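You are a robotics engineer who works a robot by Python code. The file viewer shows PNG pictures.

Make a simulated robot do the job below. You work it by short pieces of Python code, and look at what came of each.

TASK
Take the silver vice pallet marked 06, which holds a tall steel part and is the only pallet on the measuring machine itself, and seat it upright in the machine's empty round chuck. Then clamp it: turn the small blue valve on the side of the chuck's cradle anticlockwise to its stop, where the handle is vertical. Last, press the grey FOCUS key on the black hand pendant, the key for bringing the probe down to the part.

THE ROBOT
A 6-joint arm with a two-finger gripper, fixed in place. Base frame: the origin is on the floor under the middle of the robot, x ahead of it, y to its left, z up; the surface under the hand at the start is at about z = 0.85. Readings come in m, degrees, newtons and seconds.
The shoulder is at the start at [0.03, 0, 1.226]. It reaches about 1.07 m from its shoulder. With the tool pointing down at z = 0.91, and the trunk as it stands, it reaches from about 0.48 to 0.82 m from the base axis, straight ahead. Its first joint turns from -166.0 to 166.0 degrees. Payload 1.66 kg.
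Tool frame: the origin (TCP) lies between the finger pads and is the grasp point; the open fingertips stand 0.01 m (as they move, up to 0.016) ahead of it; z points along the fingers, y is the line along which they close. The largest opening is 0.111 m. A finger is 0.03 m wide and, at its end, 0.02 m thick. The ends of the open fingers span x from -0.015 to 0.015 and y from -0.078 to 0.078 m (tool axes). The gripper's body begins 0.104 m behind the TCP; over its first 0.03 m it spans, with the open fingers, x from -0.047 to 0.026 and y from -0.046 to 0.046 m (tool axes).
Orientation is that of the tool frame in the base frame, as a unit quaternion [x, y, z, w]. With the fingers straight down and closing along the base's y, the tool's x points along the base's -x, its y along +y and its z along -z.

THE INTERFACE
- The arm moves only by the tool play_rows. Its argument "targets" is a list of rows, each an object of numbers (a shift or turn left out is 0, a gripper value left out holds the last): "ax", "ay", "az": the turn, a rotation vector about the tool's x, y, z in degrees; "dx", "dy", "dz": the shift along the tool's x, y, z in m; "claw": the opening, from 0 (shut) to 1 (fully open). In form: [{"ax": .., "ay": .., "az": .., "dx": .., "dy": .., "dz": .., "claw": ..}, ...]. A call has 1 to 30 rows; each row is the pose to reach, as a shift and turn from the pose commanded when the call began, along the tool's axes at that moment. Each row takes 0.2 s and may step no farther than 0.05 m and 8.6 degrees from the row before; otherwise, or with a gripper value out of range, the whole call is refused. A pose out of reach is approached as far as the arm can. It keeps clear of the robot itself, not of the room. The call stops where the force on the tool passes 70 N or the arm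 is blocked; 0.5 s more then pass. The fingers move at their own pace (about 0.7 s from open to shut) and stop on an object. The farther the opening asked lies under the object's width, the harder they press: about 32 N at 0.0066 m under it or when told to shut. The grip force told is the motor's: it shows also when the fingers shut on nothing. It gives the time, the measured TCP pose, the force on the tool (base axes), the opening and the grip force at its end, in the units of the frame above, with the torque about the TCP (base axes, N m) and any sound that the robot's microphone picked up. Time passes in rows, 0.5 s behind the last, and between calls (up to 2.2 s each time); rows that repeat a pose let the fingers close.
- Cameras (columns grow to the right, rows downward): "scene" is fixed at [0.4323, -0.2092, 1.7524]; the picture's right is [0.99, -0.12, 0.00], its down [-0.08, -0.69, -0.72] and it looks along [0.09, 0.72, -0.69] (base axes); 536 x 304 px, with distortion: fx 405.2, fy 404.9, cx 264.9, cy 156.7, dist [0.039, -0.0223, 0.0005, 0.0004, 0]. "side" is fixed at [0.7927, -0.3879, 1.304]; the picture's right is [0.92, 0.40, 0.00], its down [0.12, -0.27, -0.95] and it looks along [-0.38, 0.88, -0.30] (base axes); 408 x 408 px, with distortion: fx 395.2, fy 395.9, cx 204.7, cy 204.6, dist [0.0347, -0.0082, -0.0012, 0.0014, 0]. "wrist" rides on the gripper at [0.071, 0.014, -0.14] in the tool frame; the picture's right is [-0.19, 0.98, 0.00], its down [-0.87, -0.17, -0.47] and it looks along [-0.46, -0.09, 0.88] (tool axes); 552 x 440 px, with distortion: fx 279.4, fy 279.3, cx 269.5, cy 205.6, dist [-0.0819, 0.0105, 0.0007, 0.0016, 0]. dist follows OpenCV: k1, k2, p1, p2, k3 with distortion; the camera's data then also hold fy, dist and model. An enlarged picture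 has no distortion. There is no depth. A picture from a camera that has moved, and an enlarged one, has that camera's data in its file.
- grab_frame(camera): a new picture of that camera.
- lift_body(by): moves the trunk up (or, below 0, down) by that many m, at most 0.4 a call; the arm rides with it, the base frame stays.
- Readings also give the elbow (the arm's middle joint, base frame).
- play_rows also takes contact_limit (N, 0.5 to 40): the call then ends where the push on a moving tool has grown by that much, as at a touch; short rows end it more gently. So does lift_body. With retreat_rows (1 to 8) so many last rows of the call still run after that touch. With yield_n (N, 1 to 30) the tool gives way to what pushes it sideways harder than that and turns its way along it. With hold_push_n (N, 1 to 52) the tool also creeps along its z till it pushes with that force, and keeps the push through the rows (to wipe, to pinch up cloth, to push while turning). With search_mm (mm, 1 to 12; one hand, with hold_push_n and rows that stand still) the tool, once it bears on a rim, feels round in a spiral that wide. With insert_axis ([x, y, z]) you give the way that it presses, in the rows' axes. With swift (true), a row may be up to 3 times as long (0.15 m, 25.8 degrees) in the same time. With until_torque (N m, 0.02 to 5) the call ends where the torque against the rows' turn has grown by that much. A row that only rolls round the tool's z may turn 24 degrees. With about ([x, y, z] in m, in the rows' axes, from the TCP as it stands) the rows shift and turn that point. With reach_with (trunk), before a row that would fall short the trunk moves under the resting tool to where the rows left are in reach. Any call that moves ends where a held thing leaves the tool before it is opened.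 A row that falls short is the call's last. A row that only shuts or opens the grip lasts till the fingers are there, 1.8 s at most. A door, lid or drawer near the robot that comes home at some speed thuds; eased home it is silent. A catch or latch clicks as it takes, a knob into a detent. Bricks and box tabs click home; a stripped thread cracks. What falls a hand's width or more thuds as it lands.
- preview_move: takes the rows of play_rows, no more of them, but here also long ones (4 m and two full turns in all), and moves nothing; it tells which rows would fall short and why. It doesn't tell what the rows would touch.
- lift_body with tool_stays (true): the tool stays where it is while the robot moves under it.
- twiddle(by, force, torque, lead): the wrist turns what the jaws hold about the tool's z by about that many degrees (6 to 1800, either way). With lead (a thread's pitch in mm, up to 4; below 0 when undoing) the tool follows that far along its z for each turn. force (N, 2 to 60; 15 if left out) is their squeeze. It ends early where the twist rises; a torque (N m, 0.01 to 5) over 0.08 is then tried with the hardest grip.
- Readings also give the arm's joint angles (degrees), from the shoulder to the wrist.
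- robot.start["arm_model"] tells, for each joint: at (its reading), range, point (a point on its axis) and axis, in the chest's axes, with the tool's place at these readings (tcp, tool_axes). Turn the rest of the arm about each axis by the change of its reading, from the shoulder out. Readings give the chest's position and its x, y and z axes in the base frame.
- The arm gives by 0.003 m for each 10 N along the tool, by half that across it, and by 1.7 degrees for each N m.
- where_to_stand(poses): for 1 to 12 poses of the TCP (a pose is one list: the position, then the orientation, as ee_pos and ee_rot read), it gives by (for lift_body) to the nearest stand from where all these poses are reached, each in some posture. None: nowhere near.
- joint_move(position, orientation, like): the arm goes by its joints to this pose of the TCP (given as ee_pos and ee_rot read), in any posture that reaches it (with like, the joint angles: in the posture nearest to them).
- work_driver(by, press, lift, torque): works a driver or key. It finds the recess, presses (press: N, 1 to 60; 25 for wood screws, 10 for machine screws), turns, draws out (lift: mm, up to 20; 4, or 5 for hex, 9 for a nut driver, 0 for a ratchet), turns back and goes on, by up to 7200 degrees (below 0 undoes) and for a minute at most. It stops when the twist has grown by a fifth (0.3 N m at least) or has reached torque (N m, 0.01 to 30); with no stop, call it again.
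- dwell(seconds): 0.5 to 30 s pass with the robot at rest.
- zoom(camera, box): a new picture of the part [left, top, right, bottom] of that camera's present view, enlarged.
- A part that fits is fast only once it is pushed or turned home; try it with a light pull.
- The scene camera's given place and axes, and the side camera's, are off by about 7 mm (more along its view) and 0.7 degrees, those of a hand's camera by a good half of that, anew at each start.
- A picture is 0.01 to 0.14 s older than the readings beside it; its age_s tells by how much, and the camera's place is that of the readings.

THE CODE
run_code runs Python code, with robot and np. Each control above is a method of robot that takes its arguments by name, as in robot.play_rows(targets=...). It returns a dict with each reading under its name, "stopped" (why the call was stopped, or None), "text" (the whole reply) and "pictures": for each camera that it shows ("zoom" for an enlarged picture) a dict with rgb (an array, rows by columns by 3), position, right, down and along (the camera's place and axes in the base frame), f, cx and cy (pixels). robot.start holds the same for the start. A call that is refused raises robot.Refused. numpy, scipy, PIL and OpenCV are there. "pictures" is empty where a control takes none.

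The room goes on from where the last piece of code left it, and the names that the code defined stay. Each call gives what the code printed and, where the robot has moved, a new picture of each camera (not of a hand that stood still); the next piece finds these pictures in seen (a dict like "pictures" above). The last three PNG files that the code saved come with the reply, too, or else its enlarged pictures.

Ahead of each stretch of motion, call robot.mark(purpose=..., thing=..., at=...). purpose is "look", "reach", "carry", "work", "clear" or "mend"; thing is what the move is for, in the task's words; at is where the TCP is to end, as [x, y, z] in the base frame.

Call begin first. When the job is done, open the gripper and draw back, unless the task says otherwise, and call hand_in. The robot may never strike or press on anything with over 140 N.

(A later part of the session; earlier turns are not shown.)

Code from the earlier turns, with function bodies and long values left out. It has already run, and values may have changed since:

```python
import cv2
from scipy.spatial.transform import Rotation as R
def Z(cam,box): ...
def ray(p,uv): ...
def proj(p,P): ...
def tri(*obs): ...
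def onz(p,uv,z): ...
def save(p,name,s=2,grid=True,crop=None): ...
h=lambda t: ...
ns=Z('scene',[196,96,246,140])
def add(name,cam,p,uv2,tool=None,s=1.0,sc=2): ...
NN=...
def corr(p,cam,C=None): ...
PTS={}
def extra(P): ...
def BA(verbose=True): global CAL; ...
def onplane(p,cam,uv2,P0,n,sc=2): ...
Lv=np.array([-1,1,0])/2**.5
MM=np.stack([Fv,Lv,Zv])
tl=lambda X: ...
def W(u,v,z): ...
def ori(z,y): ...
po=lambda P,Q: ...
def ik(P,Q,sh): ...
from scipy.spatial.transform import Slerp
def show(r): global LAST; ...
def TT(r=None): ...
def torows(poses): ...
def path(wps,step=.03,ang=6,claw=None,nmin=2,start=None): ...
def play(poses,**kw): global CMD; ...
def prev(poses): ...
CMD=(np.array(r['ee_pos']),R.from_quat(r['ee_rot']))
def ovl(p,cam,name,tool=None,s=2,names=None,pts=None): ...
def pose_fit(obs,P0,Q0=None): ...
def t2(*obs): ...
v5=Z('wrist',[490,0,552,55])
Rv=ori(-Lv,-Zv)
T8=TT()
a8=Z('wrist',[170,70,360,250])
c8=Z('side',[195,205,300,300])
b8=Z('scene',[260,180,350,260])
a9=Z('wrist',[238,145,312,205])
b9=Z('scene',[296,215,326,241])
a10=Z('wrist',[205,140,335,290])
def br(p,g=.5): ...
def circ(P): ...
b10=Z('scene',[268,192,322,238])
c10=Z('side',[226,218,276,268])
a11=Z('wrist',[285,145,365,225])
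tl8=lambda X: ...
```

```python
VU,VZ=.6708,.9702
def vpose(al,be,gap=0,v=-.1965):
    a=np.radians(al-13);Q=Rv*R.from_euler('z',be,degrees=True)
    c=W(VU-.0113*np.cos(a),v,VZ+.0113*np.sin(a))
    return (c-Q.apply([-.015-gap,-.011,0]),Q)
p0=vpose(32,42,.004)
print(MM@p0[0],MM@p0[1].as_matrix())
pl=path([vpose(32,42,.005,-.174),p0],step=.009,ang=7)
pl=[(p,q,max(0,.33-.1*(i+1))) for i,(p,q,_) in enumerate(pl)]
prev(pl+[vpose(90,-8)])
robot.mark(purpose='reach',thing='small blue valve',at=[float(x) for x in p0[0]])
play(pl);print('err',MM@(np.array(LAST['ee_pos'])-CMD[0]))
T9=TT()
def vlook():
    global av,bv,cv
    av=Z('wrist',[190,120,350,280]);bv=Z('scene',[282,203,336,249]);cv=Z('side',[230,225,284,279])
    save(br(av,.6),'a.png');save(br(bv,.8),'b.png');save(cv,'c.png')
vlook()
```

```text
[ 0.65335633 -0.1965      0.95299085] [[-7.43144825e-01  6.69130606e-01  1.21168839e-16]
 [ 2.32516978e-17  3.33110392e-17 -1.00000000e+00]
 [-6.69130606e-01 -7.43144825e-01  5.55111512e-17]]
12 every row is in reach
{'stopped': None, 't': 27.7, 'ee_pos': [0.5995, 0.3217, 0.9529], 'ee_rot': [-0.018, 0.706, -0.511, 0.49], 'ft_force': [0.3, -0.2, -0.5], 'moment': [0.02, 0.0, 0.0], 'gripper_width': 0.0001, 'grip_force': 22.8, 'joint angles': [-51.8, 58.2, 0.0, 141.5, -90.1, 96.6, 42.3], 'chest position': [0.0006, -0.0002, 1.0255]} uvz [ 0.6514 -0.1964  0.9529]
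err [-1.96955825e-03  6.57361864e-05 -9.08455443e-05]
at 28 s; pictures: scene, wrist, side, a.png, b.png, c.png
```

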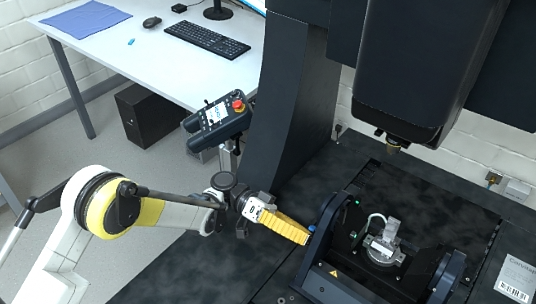

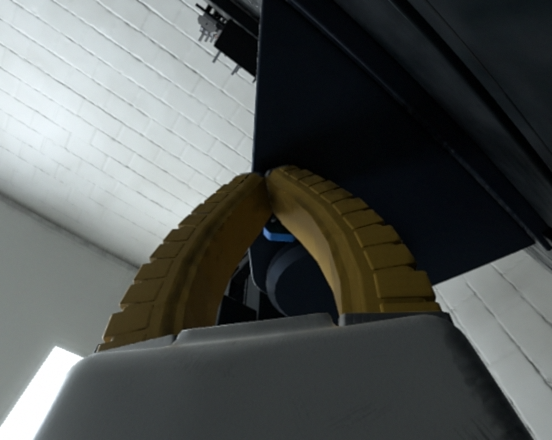

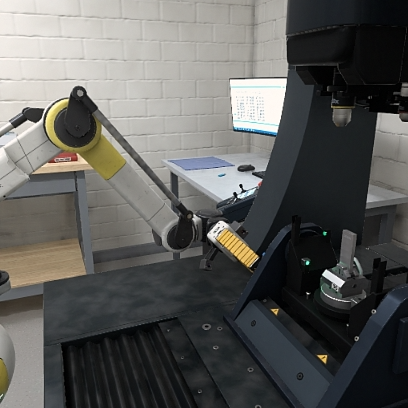

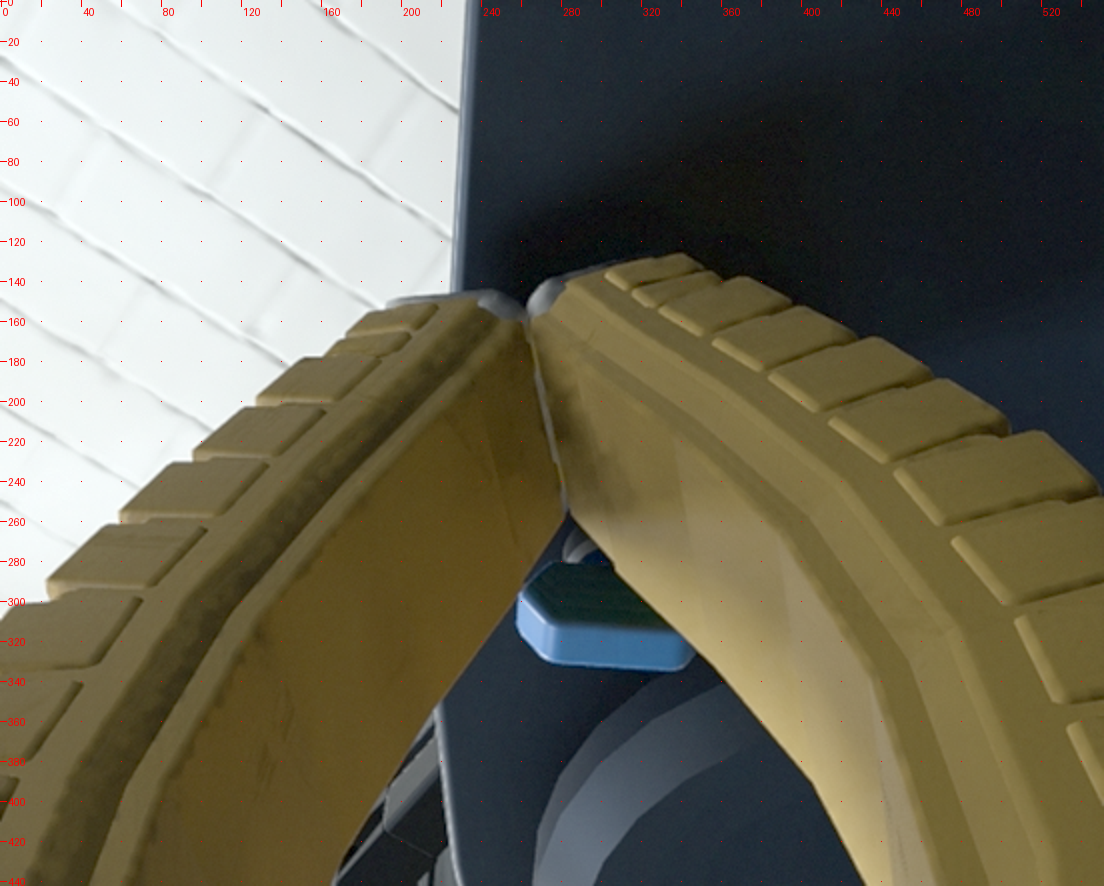

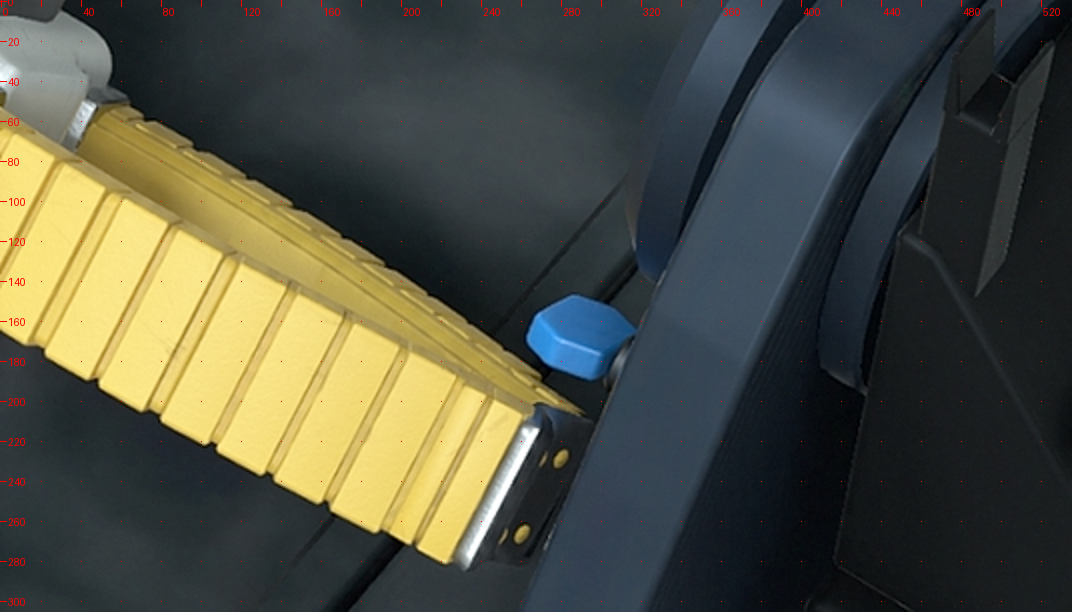

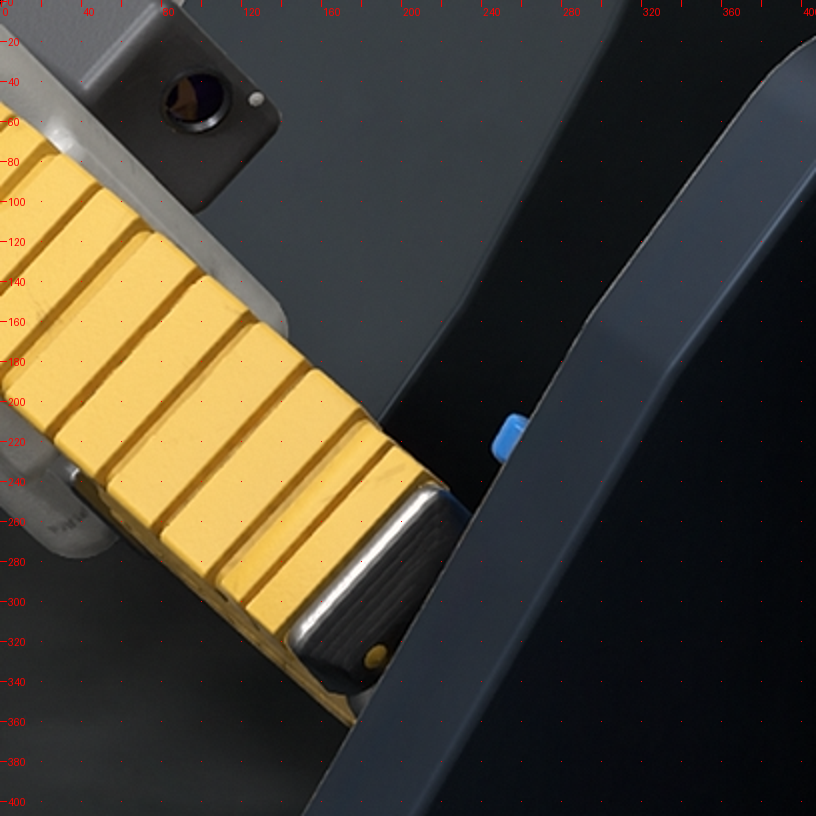

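```python
tl9=lambda X:(T9[1].T@(X-T9[0])).round(4)
for us,ud in[((536,422),(432,492)),((462,562),(295,640)),((503,536),(375,656))]:
    X,e=t2(('scene',bv,us),('side',cv,ud));print(X,tl9(MM.T@X),e)
for uv,x in[((528,322),.013),((567,510),-.013),((685,254),.015),((370,312),.015),((565,278),.015)]:
    X=onplane(av,'wrist',uv,T9[0]+T9[1]@[x,0,0],T9[1][:,0]);print(uv,tl9(X),(MM@X).round(4))
q=[MM@onplane(av,'wrist',uv,W(0,-.197,0),Lv) for uv in[(552,662),(553,625),(678,668),(680,630)]];print(np.round(q,4),np.mean(q,0))
```

```text
[ 0.6492 -0.2074  0.9725] [-0.0115 -0.016   0.011 ] [0.0005, 0.0005]
[ 0.629  -0.2075  0.9548] [ 0.0153 -0.0165  0.011 ] [0.0, 0.0]
[ 0.64   -0.209   0.9511] [ 0.0097 -0.0064  0.0125] [0.0, 0.0]
(528, 322) [ 0.013  -0.0014  0.007 ] [ 0.6409 -0.2035  0.9452]
(567, 510) [-0.013  -0.002   0.0106] [ 0.6597 -0.207   0.9631]
(685, 254) [0.015  0.0168 0.0137] [ 0.6517 -0.2102  0.9304]
(370, 312) [ 0.015  -0.0194  0.0135] [ 0.6273 -0.21    0.9572]
(565, 278) [0.015  0.0031 0.013 ] [ 0.6425 -0.2095  0.9405]
[[ 0.6672 -0.197   0.9762]
 [ 0.6642 -0.197   0.9719]
 [ 0.6797 -0.197   0.968 ]
 [ 0.6765 -0.197   0.9636]] [ 0.67191591 -0.197       0.96993836]
at 28 s; pictures: none, as the robot has not moved
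```

```python
pl=[vpose(32,42,.0015),vpose(33,41,-.0005)]+[vpose(a,b,-.001) for a,b in zip(np.linspace(38,90,9),np.linspace(37,-6,9))]+[vpose(90,-8,g) for g in(-.002,-.003,-.004,-.005,-.006)]
robot.mark(purpose='work',thing='small blue valve',at=[float(x) for x in vpose(90,-8,-.002)[0]])
play(pl,contact_limit=12);print(LAST['text'])
print([(MM@p[0]).round(4) for p in pl[-7:]])
vlook()
```

```text
{'stopped': None, 't': 31.2, 'ee_pos': [0.6025, 0.3237, 0.9736], 'ee_rot': [0.312, -0.635, 0.67, -0.225], 'ft_force': [-6.0, -3.9, 3.7], 'moment': [0.08, -0.09, -0.02], 'gripper_width': 0.0001, 'grip_force': 23.5, 'joint angles': [-51.7, 56.3, 0.0, 138.9, -90.1, 97.0, -7.7], 'chest position': [0.0004, -0.0003, 1.0254]} uvz [ 0.6549 -0.1971  0.9736]
t: 31.2
ee_pos: [0.6025, 0.3237, 0.9736]
ee_rot: [0.312, -0.635, 0.67, -0.225]
ft_force: [-6.0, -3.9, 3.7]
moment: [0.08, -0.09, -0.02]
gripper_width: 0.0001
grip_force: 23.5
joint angles: [-51.7, 56.3, 0.0, 138.9, -90.1, 97.0, -7.7]
elbow: [0.2232, 0.2437, 1.2325]
joints allow a turn about the tool's z of: [180.0, -160.0]
trunk travel left (down, up): [-0.023, 0.567]
chest position: [0.0004, -0.0003, 1.0254]
chest axes: [[1.0, 0.0, 0.0002], [0.0, 1.0, 0.0001], [-0.0002, -0.0001, 1.0]]
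heard: click
[array([ 0.6529, -0.1965,  0.97  ]), array([ 0.6532, -0.1965,  0.9717]), array([ 0.6539, -0.1965,  0.9721]), array([ 0.6548, -0.1965,  0.972 ]), array([ 0.6558, -0.1965,  0.9718]), array([ 0.6568, -0.1965,  0.9717]), array([ 0.6578, -0.1965,  0.9716])]
at 31 s; pictures: scene, wrist, side, a.png, b.png, c.png
```

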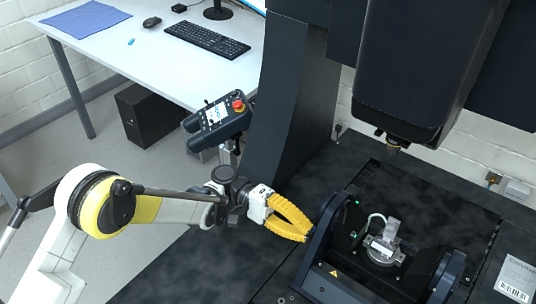

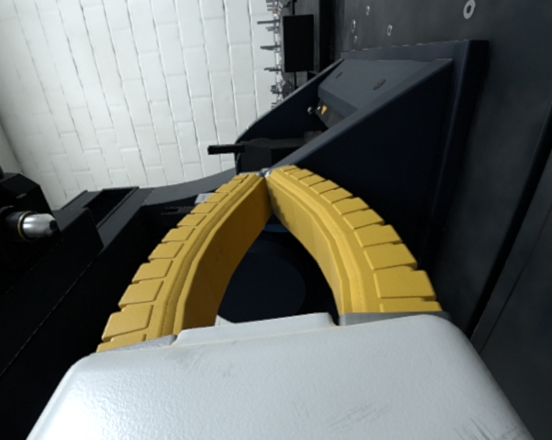

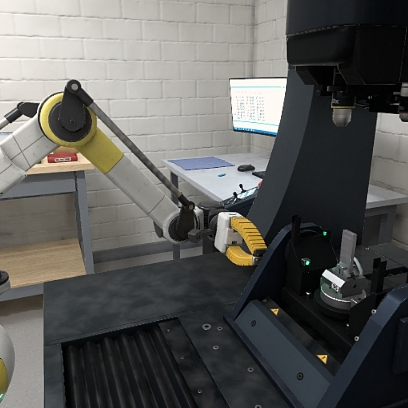

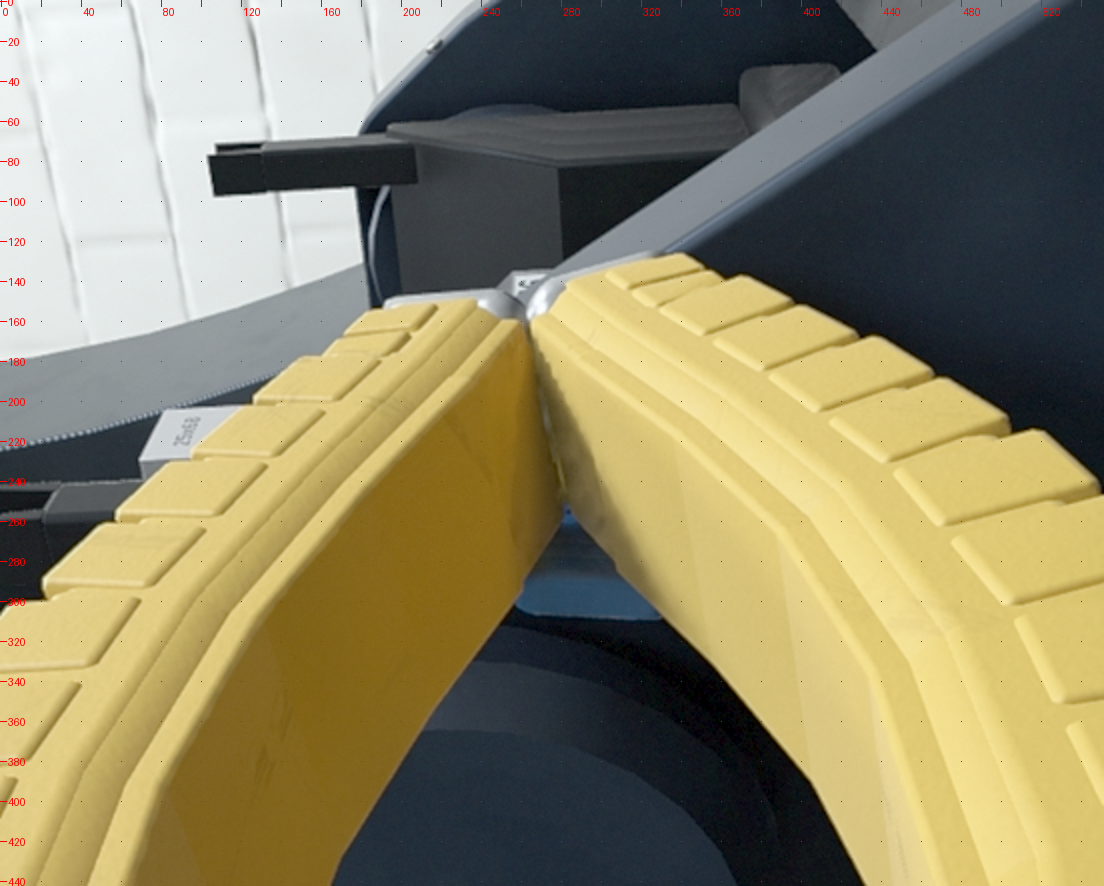

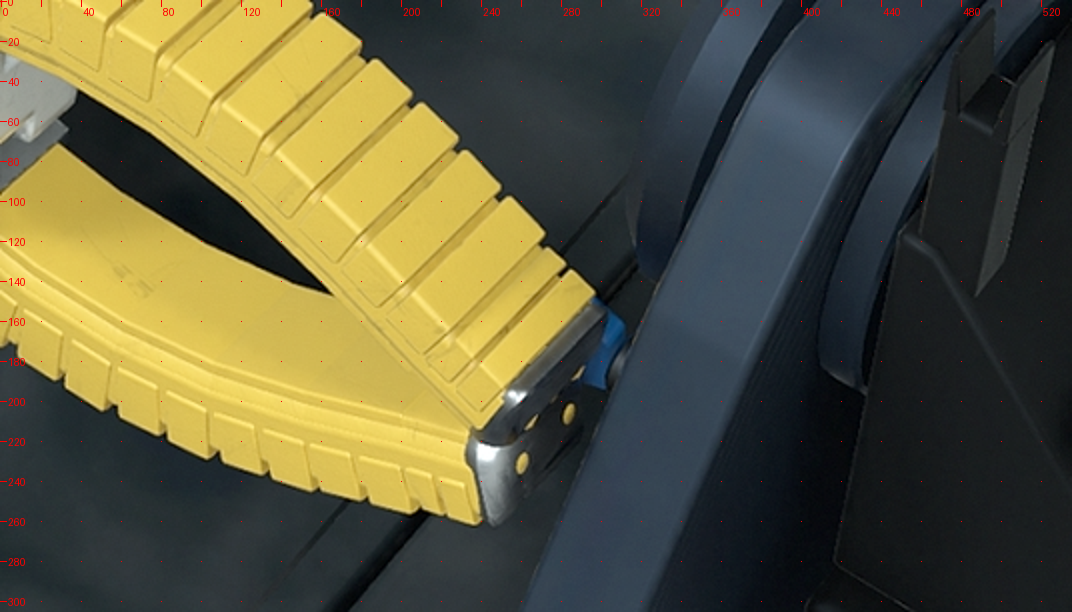

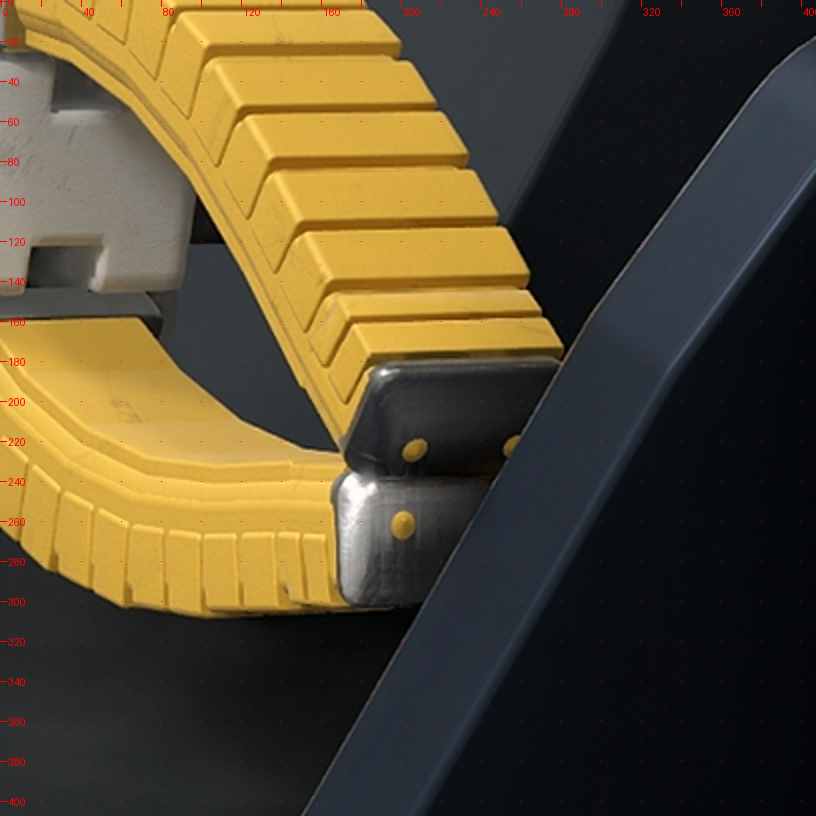

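```python
a12=Z('wrist',[250,205,300,250]);save(br(a12,.5),'a.png')
g=a12['rgb'][:,:,2].astype(float)-a12['rgb'][:,:,0]
g=cv2.GaussianBlur(g,(0,0),1.5);pts=[]
for x in range(260,380,5):
    d=np.diff(g[200:330,x]);y=200.5+np.argmin(d);pts.append((x,y))
q=np.array([MM@onplane(a12,'wrist',(x+.5,y+.5),W(0,-.197,0),Lv,sc=1) for x,y in pts])
print(pts);k=np.polyfit(q[:,2],q[:,0],1)[0];print('handle angle',90+np.degrees(np.arctan(k)))
n2=Z('scene',[190,92,250,140]);ovl(n2,'scene','b.png',names=['focus','start','park','reset'])
c12=Z('side',[305,222,395,312]);save(c12,'c.png')
```

```text
[(260, np.float64(259.5)), (265, np.float64(259.5)), (270, np.float64(259.5)), (275, np.float64(259.5)), (280, np.float64(259.5)), (285, np.float64(260.5)), (290, np.float64(260.5)), (295, np.float64(260.5)), (300, np.float64(261.5)), (305, np.float64(261.5)), (310, np.float64(261.5)), (315, np.float64(262.5)), (320, np.float64(262.5)), (325, np.float64(262.5)), (330, np.float64(262.5)), (335, np.float64(262.5)), (340, np.float64(262.5)), (345, np.float64(263.5)), (350, np.float64(263.5)), (355, np.float64(263.5)), (360, np.float64(264.5)), (365, np.float64(264.5)), (370, np.float64(264.5)), (375, np.float64(265.5))]
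handle angle 83.2087106540188
b.png {'focus': (316, 326), 'park': (330, 389), 'reset': (332, 465), 'start': (283, 273)}
at 31 s; pictures: a.png, b.png, c.png
```

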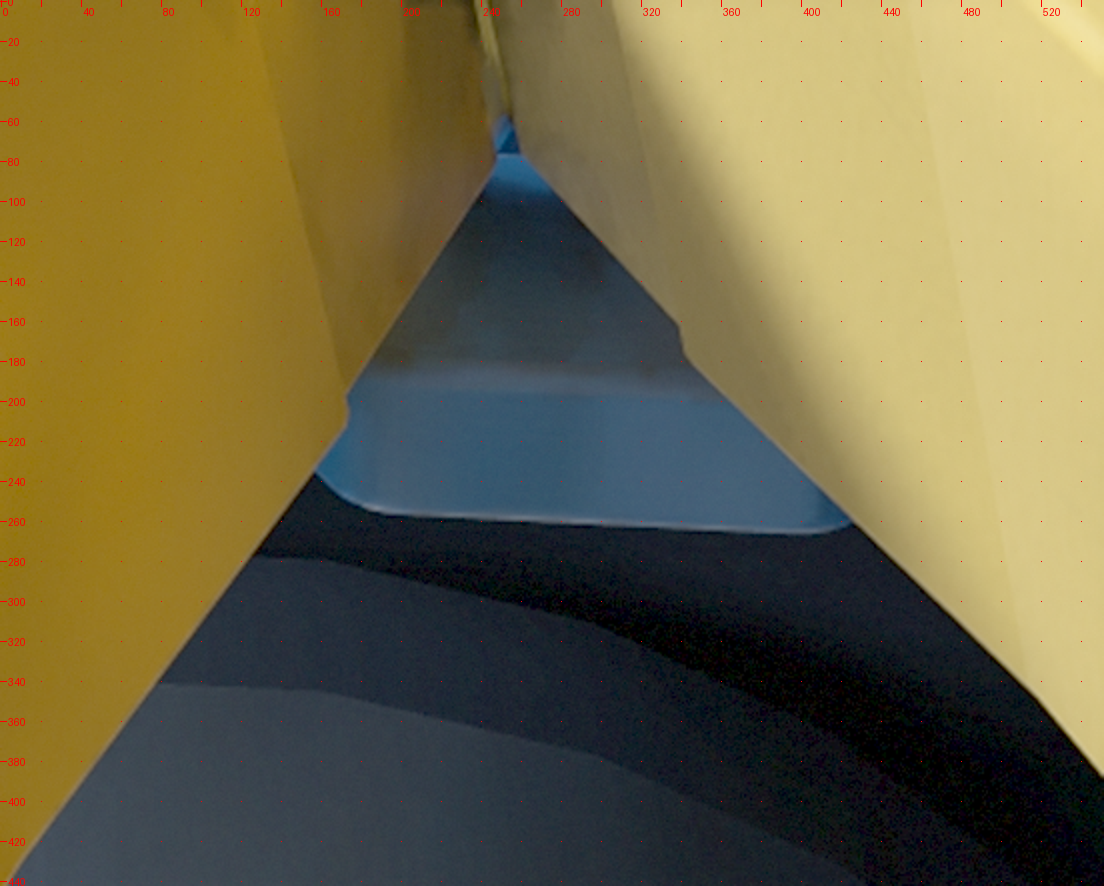

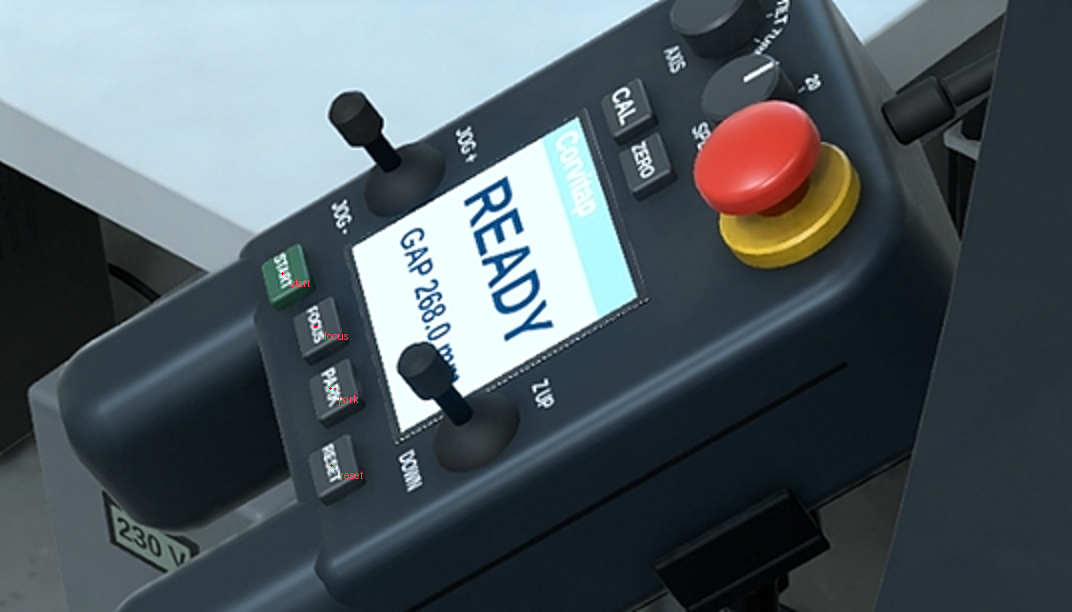

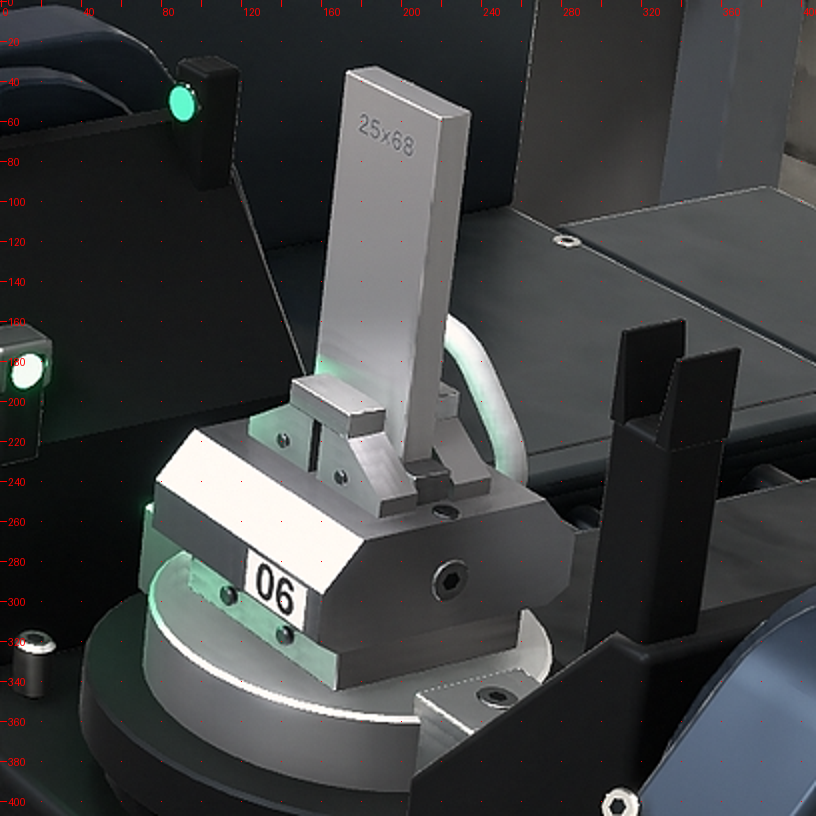

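```python
P0,Q0=CMD;cp=P0+Q0.apply([-.015,-.007,0]);pl=[]
for i in range(1,7):
    s=min(1,i/3);Q=Rv*R.from_euler('z',-8-8*s,degrees=True)
    pl.append((cp+W(.0006*i,0,.003*s)-Q.apply([-.015,-.007,0]),Q))
robot.mark(purpose='work',thing='small blue valve',at=[float(x) for x in pl[-1][0]])
play(pl,contact_limit=10);print(LAST['text'].split('\n')[-1],MM@LAST['ft_force'],MM@CMD[0])
def hang(box=[250,205,300,250],xs=range(260,380,5),y0=200,y1=330):
    a12=Z('wrist',box);save(br(a12,.5),'a.png')
    g=cv2.GaussianBlur(a12['rgb'][:,:,2].astype(float)-a12['rgb'][:,:,0],(0,0),1.5)
    pts=[(x,y0+.5+int(np.argmin(np.diff(g[y0:y1,x])))) for x in xs]
    q=np.array([MM@onplane(a12,'wrist',(x+.5,y+.5),W(0,-.197,0),Lv,sc=1) for x,y in pts])
    print(pts[::3]);print('handle angle',90+np.degrees(np.arctan(np.polyfit(q[:,2],q[:,0],1)[0])))
vlook();hang()
```

```text
{'stopped': "stopped in row 4: the force on the tool changed by as much as was asked; the commanded pose now lies on the row's line, as far along as the tool got", 't': 32.5, 'ee_pos': [0.5998, 0.323, 0.9741], 'ee_rot': [0.346, -0.618, 0.681, -0.189], 'ft_force': [-3.9, -2.5, -0.9], 'moment': [0.02, -0.03, 0.0], 'gripper_width': 0.0001, 'grip_force': 22.9, 'joint angles': [-51.7, 56.1, 0.0, 138.9, -89.9, 96.9, -13.7], 'chest position': [0.0003, -0.0004, 1.0255]} uvz [ 0.6525 -0.1957  0.9741]
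stopped in row 4: the force on the tool changed by as much as was asked; the commanded pose now lies on the row's line, as far along as the tool got [-4.5254834   0.98994949 -0.9       ] [ 0.65251814 -0.19572716  0.9741    ]
[(260, 258.5), (275, 258.5), (290, 260.5), (305, 261.5), (320, 261.5), (335, 262.5), (350, 262.5), (365, 262.5)]
handle angle 90.03535559323976
at 32 s; pictures: scene, wrist, side, b.png, c.png, a.png
```

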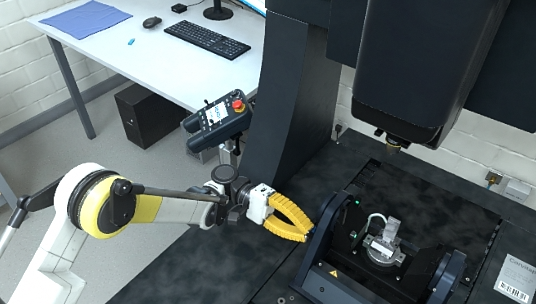

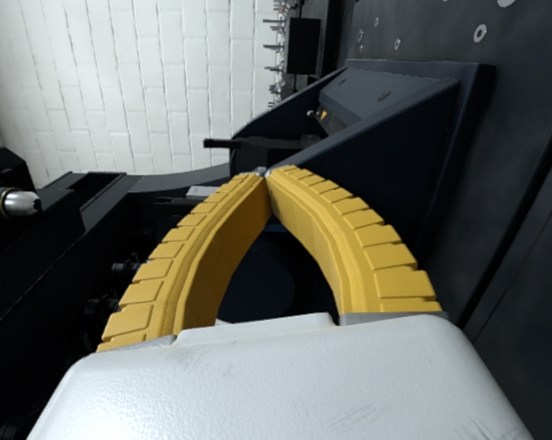

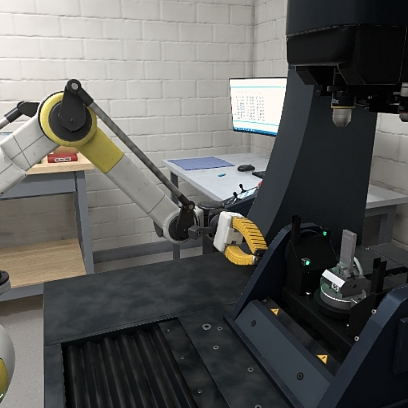

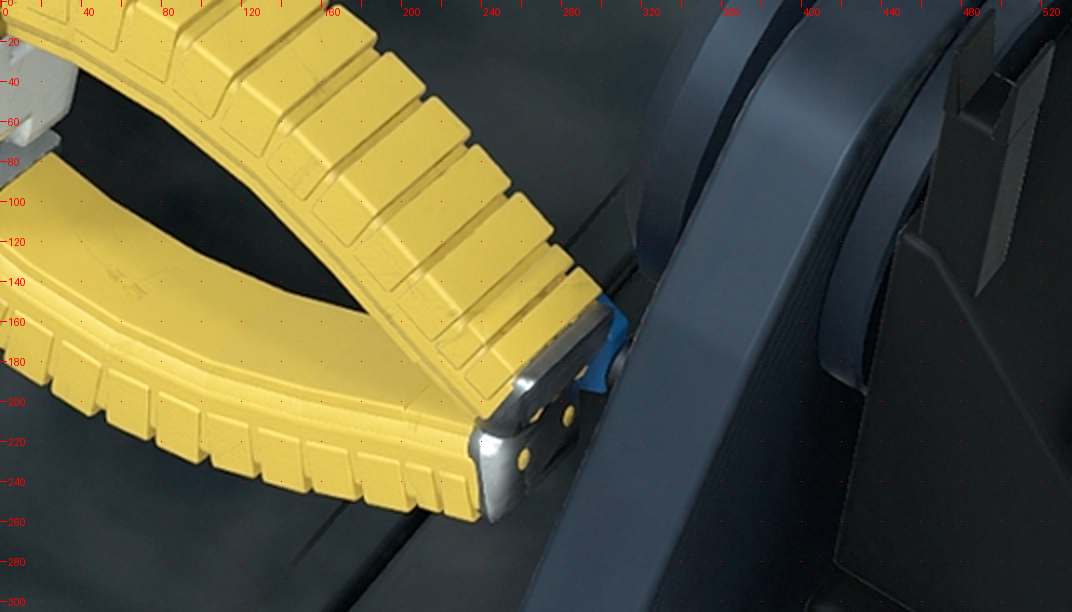

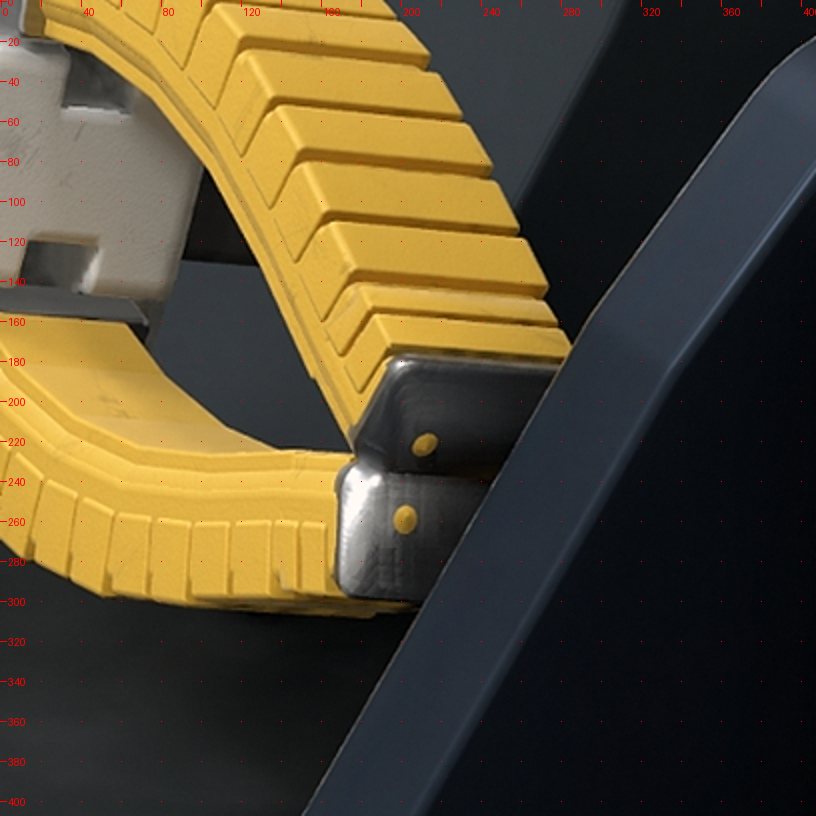

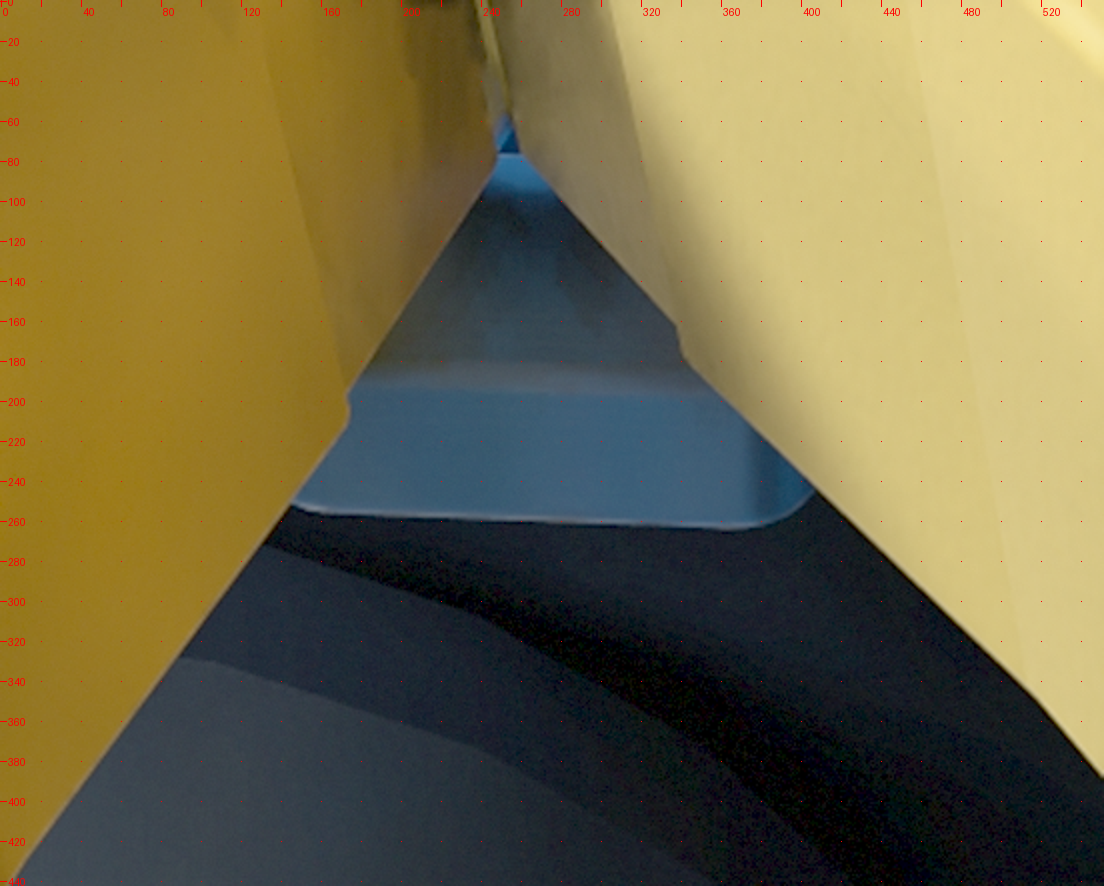

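```python
P0,Q0=CMD;ax=W(VU,-.2,VZ);pl=[]
for d in(2,4,6,8):
    Rr=R.from_rotvec(Lv*np.radians(d));pl.append((ax+Rr.apply(P0-ax),Rr*Q0))
print(torows(pl)[-1])
robot.mark(purpose='work',thing='small blue valve',at=[float(x) for x in pl[-1][0]])
play(pl,contact_limit=10);print(LAST['text'].split('\n')[-1],MM@LAST['ft_force'],MM@LAST['moment'])
hang(xs=range(200,340,5))
```

```text
{'dx': -0.00010511725442187105, 'dy': -0.002605813120705183, 'dz': -8.493590324657805e-06, 'ax': 0.02923576136262213, 'ay': 0.02489616632463764, 'az': -7.999907840166654}
{'stopped': None, 't': 33.6, 'ee_pos': [0.6014, 0.3226, 0.9749], 'ee_rot': [0.388, -0.592, 0.691, -0.145], 'ft_force': [-4.7, -4.8, -2.6], 'moment': [0.03, 0.01, -0.01], 'gripper_width': 0.0001, 'grip_force': 21.9, 'joint angles': [-51.7, 55.7, 0.0, 138.8, -89.9, 96.7, -21.3], 'chest position': [0.0002, -0.0007, 1.0255]} uvz [ 0.6534 -0.1971  0.9749]
chest axes: [[1.0, 0.0, 0.0004], [0.0, 1.0, 0.0006], [-0.0004, -0.0006, 1.0]] [-6.71751442 -0.07071068 -2.6       ] [ 0.02828427 -0.01414214 -0.01      ]
[(200, 263.5), (215, 265.5), (230, 268.5), (245, 270.5), (260, 271.5), (275, 274.5), (290, 276.5), (305, 278.5), (320, 280.5), (335, 283.5)]
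handle angle 90.47628408981853
at 34 s; pictures: scene, wrist, side, a.png
```

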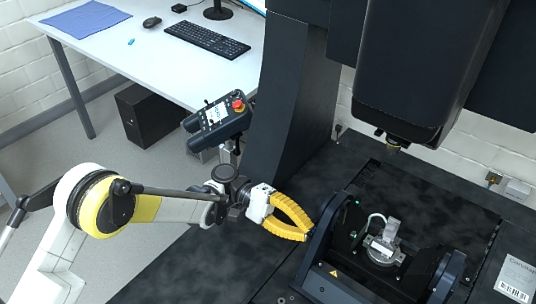

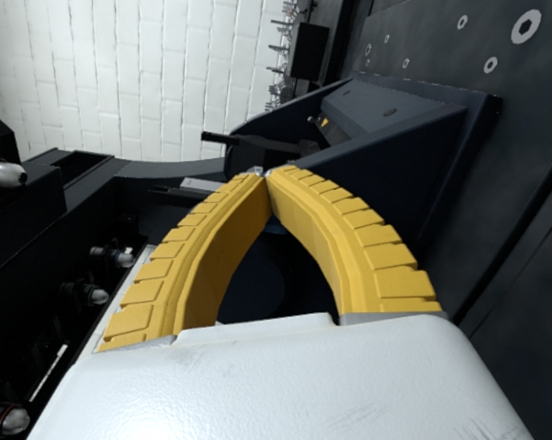

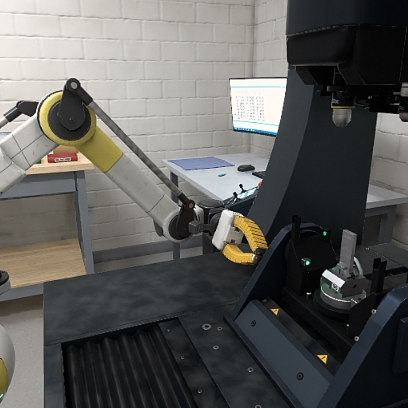

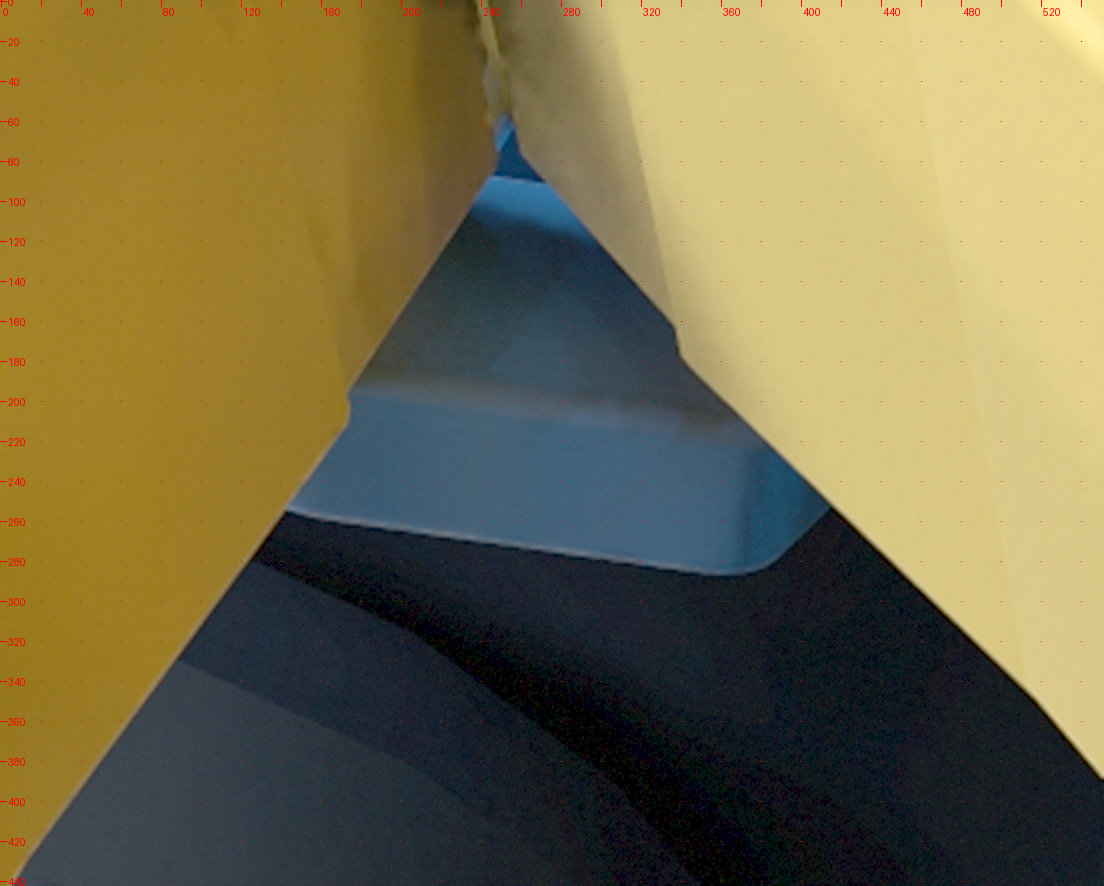

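```python
fl=np.array([PTS[k] for k in('down','zup','jogp','scrTL','scrTR')]);n=np.linalg.svd(fl-fl.mean(0))[2][2];n*=np.sign(n[2])
kk=np.array([PTS[k] for k in('start','focus','park','reset','zero')]);n2_=np.linalg.svd(kk-kk.mean(0))[2][2];n2_*=np.sign(n2_[2]);print(n,n2_)
n=(n+n2_)/np.linalg.norm(n+n2_)
e2=PTS['reset']-PTS['start'];e2-=n*(e2@n);e2/=np.linalg.norm(e2);e1=np.cross(n,e2);EE=np.stack([e1,e2,n]);print(EE)
K=PTS['focus']
for k in NN: print(k,(EE@(PTS[k]-K)).round(4))
for uv in[(257,281),(288,268),(306,317),(273,333)]: print('key',(EE@(onplane(ns,'scene',uv,K,n)-K)).round(4))
ta=np.radians(26);zk=-n*np.cos(ta)-e2*np.sin(ta);Rk=ori(zk,np.cross(zk,-e1));sg=np.sign(Rk.apply([0,1,0])@e2);print(sg)
tip=np.array([0,.016*sg,.013])
kp=lambda hgt,d1=0,d2=0:(K+n*hgt+e1*d1+e2*d2-Rk.apply(tip),Rk)
P0,Q0=CMD;sl=Slerp([0,1],R.concatenate([Q0,Rk]));print(np.degrees((Q0.inv()*Rk).magnitude()))
pl1=[(P0+W(-.004,.0005,0),Q0),(P0+W(-.009,.006,.001),Q0),(P0+W(-.014,.018,.002),Q0),(P0+W(-.018,.032,.003),Q0)]
pl2=path([(W(.62,0,1.0),sl(.35)),(W(.68,.2,1.02),sl(.78)),(W(.775,.33,1.015),sl(.97)),kp(.07),kp(.03)],step=.036,ang=6.8,start=pl1[-1])
prev(pl1+pl2+[kp(-.004)])
for p in pl2: print((MM@p[0]).round(3),(MM@(p[0]-.25*p[1].apply([0,0,1]))).round(3),ik(p[0],p[1],1.0255),np.linalg.norm(p[0]-PTS['j2']).round(3))
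```

```text
[-0.44291046 -0.05882237  0.89463414] [-0.43448279 -0.05414489  0.89905119]
[[ 0.88775042  0.12760339  0.44228562]
 [ 0.13942402 -0.99021557  0.0058359 ]
 [-0.43870279 -0.05648442  0.89685527]]
reset [-0.005   0.0537  0.0004]
park [-0.0003  0.026   0.0002]
focus [0. 0. 0.]
start [-0.005  -0.0269  0.0003]
zero [ 0.095   0.0094 -0.0003]
j1 [ 0.0345 -0.036   0.0277]
j2 [0.0335 0.0694 0.0271]
zup [ 0.0511  0.0666 -0.0034]
down [ 0.0129  0.0668 -0.0031]
jogp [ 0.0515 -0.0403 -0.0031]
scrTR [ 0.0831  0.0538 -0.0029]
scrTL [ 0.0823 -0.0245 -0.0026]
key [-0.0048 -0.0116 -0.    ]
key [ 0.0035 -0.0098  0.    ]
key [0.0048 0.0104 0.    ]
key [-0.0041  0.0093  0.    ]
-1.0
123.5251144793938
Traceback (most recent call last):
  File "code37", line 14, in <module>
    prev(pl1+pl2+[kp(-.004)])
    ~~~~^^^^^^^^^^^^^^^^^^^^^
  File "code13", line 31, in prev
    def prev(poses): print(len(poses),robot.preview_move(targets=torows(poses))['text'])
                                      ~~~~~~~~~~~~~~~~~~^^^^^^^^^^^^^^^^^^^^^^^
Refused: the rows must be a list of 1 to 30 entries
at 34 s; pictures: none, as the robot has not moved
```

```python
pl2=path([(W(.62,0,1.0),sl(.35)),(W(.68,.2,1.02),sl(.76)),(W(.775,.33,1.015),sl(.97)),kp(.07),kp(.03)],step=.038,ang=6.8,start=pl1[-1])
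prev(pl1[-1:]+pl2+[kp(-.004)])
for p in pl2: print((MM@p[0]).round(3),(MM@(p[0]-.25*p[1].apply([0,0,1]))).round(3),(MM@(p[0]+p[1].apply([.08,.014,-.15]))).round(3),ik(p[0],p[1],1.0255),np.linalg.norm(p[0]-PTS['j2']).round(3))
print(max(np.linalg.norm(a[0]-b[0]) for a,b in zip(pl2,pl2[1:])),max(np.degrees((a[1].inv()*b[1]).magnitude()) for a,b in zip(pl2,pl2[1:])))
```

```text
27 every row is in reach
[ 0.634 -0.159  0.98 ] [0.636 0.091 0.986] [ 0.555 -0.008  0.999] [-55.4  53.4 139.6  86.2 -88.8 100.8] 0.467
[ 0.631 -0.149  0.982] [0.635 0.101 0.997] [5.530e-01 1.000e-03 1.004e+00] [-56.2  52.2 138.4  86.2 -86.5 102. ] 0.459
[ 0.628 -0.134  0.984] [0.633 0.114 1.013] [0.551 0.015 1.012] [-57.5  50.4 136.5  86.  -83.  103.5] 0.447
[ 0.625 -0.114  0.986] [0.631 0.131 1.036] [0.548 0.034 1.022] [-59.1  48.2 133.8  85.6 -78.2 105.2] 0.43
[ 0.622 -0.088  0.99 ] [0.628 0.151 1.063] [0.545 0.057 1.035] [-60.8  45.7 130.4  84.7 -72.2 106.5] 0.41
[ 0.621 -0.063  0.993] [0.625 0.168 1.089] [0.542 0.079 1.047] [-62.4  43.4 127.1  83.7 -66.2 107. ] 0.389
[ 0.62  -0.037  0.996] [0.622 0.183 1.114] [0.54  0.1   1.059] [-63.8  41.3 123.8  82.6 -60.3 106.8] 0.368
[ 0.62  -0.011  0.999] [0.617 0.196 1.138] [0.538 0.12  1.07 ] [-65.1  39.3 120.8  81.5 -54.6 105.8] 0.347
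[0.62  0.015 1.002] [0.611 0.208 1.16 ] [0.536 0.14  1.08 ] [-66.2  37.4 118.   80.6 -49.1 104.1] 0.327
[0.624 0.04  1.005] [0.606 0.217 1.181] [0.536 0.159 1.09 ] [-67.2  35.9 115.3  79.4 -44.1 101.8] 0.306
[0.629 0.066 1.009] [0.603 0.226 1.199] [0.538 0.178 1.099] [-68.   34.7 112.8  78.  -39.4  98.8] 0.284
[0.637 0.092 1.012] [0.601 0.233 1.216] [0.541 0.197 1.107] [-68.7  33.9 110.4  76.5 -35.1  95.4] 0.261
[0.646 0.118 1.015] [0.599 0.239 1.229] [0.546 0.215 1.114] [-69.3  33.4 108.4  75.1 -31.2  91.6] 0.238
[0.657 0.145 1.018] [0.598 0.246 1.239] [0.552 0.234 1.119] [-69.9  33.1 106.9  73.8 -27.7  87.4] 0.214
[0.668 0.173 1.019] [0.596 0.252 1.245] [0.558 0.253 1.122] [-70.4  33.1 105.8  72.7 -24.5  83. ] 0.191
[0.68  0.201 1.02 ] [0.595 0.26  1.248] [0.565 0.273 1.123] [-71.1  33.3 105.2  71.9 -21.6  78.4] 0.169
[0.696 0.231 1.02 ] [0.599 0.271 1.247] [0.576 0.296 1.122] [-71.9  34.7 104.6  69.9 -19.4  74.1] 0.145
[0.717 0.263 1.019] [0.608 0.286 1.243] [0.592 0.321 1.12 ] [-72.6  37.1 103.6  66.5 -17.4  69.7] 0.121
[0.742 0.295 1.017] [0.62  0.3   1.236] [0.612 0.346 1.116] [-73.2  40.2 102.6  62.4 -15.7  65.1] 0.103
[0.768 0.323 1.016] [0.634 0.311 1.226] [0.633 0.367 1.111] [-73.5  43.6 101.7  58.1 -14.1  60.3] 0.095
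[0.799 0.349 1.012] [0.658 0.328 1.218] [0.662 0.39  1.105] [-73.7  49.5  98.5  49.  -13.3  57.7] 0.099
[0.824 0.364 1.006] [0.68  0.338 1.209] [0.685 0.403 1.098] [-73.6  54.7  95.5  40.7 -12.8  56.2] 0.105
[0.834 0.362 0.993] [0.689 0.335 1.196] [0.695 0.401 1.085] [-73.1  56.8  95.8  38.9 -12.4  55.9] 0.1
[0.839 0.357 0.978] [0.694 0.33  1.18 ] [0.7   0.396 1.069] [-72.6  57.7  97.6  39.9 -12.1  55.8] 0.092
[0.84  0.353 0.969] [0.696 0.326 1.171] [0.701 0.392 1.06 ] [-72.3  57.9  98.9  41.  -11.8  55.7] 0.088
0.04056568359200189 6.7155908023949005
at 34 s; pictures: scene, wrist, side
```

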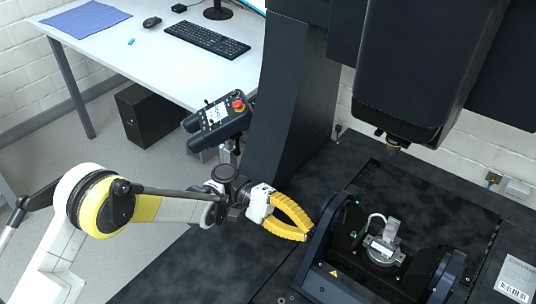

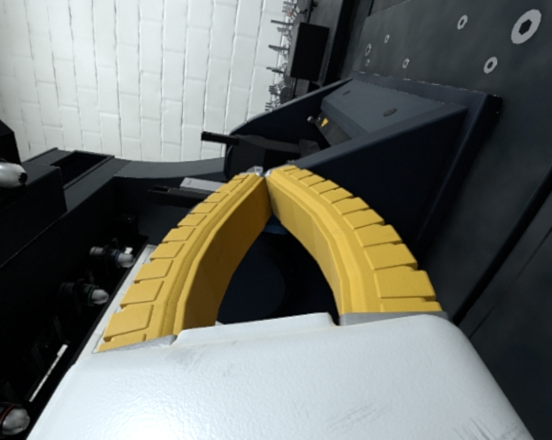

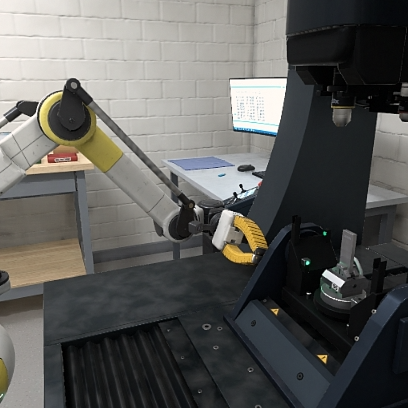

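```python
robot.mark(purpose='clear',thing='small blue valve',at=[float(x) for x in pl1[-1][0]])
play(pl1);print(LAST['text'].split('\n')[-1]);print('err',MM@(np.array(LAST['ee_pos'])-CMD[0]),(CMD[1].inv()*R.from_quat(LAST['ee_rot'])).as_rotvec(degrees=True))
w=robot.grab_frame(camera='wrist')['pictures']['wrist'];u,v=proj(corr(w,'wrist'),W(VU,-.2,VZ))[0];print(u,v)
a13=Z('wrist',[int(u-35),int(v-30),int(u+35),int(v+30)]);save(br(a13,.5),'a.png')
bv=Z('scene',[296,215,326,241])
hp={f'{s}{t}{j}':W(VU+t*.0026,vv,VZ+s*ss) for s in(1,-1) for t in(1,-1) for j,(vv,ss) in enumerate(((-.1967,.0072),(-.203,.011),(-.2105,.011)))}
ovl(br(bv,.7),'scene','b.png',pts=hp)
```

```text
{'stopped': None, 't': 34.8, 'ee_pos': [0.5671, 0.3332, 0.9791], 'ee_rot': [0.388, -0.591, 0.692, -0.145], 'ft_force': [0.2, -0.8, 0.2], 'moment': [-0.02, 0.0, -0.01], 'gripper_width': 0.0001, 'grip_force': 22.7, 'joint angles': [-54.8, 54.0, 0.0, 140.3, -89.9, 99.6, -21.3], 'chest position': [0.0008, -0.0004, 1.0255]} uvz [ 0.6366 -0.1654  0.9791]
chest axes: [[1.0, 0.0, -0.0002], [0.0, 1.0, 0.0002], [0.0002, -0.0002, 1.0]]
err [ 0.0013694  -0.00166512 -0.00050639] [ 0.22531613 -0.31993726  0.28066755]
272.5292205290037 222.9386057600442
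b.png {'110': (533, 222), '111': (590, 231), '112': (654, 269), '1-10': (504, 256), '1-11': (561, 265), '1-12': (625, 303), '-110': (522, 309), '-111': (572, 364), '-112': (635, 401), '-1-10': (493, 343), '-1-11': (543, 397), '-1-12': (606, 436)}
at 35 s; pictures: scene, wrist, side, a.png, b.png
```

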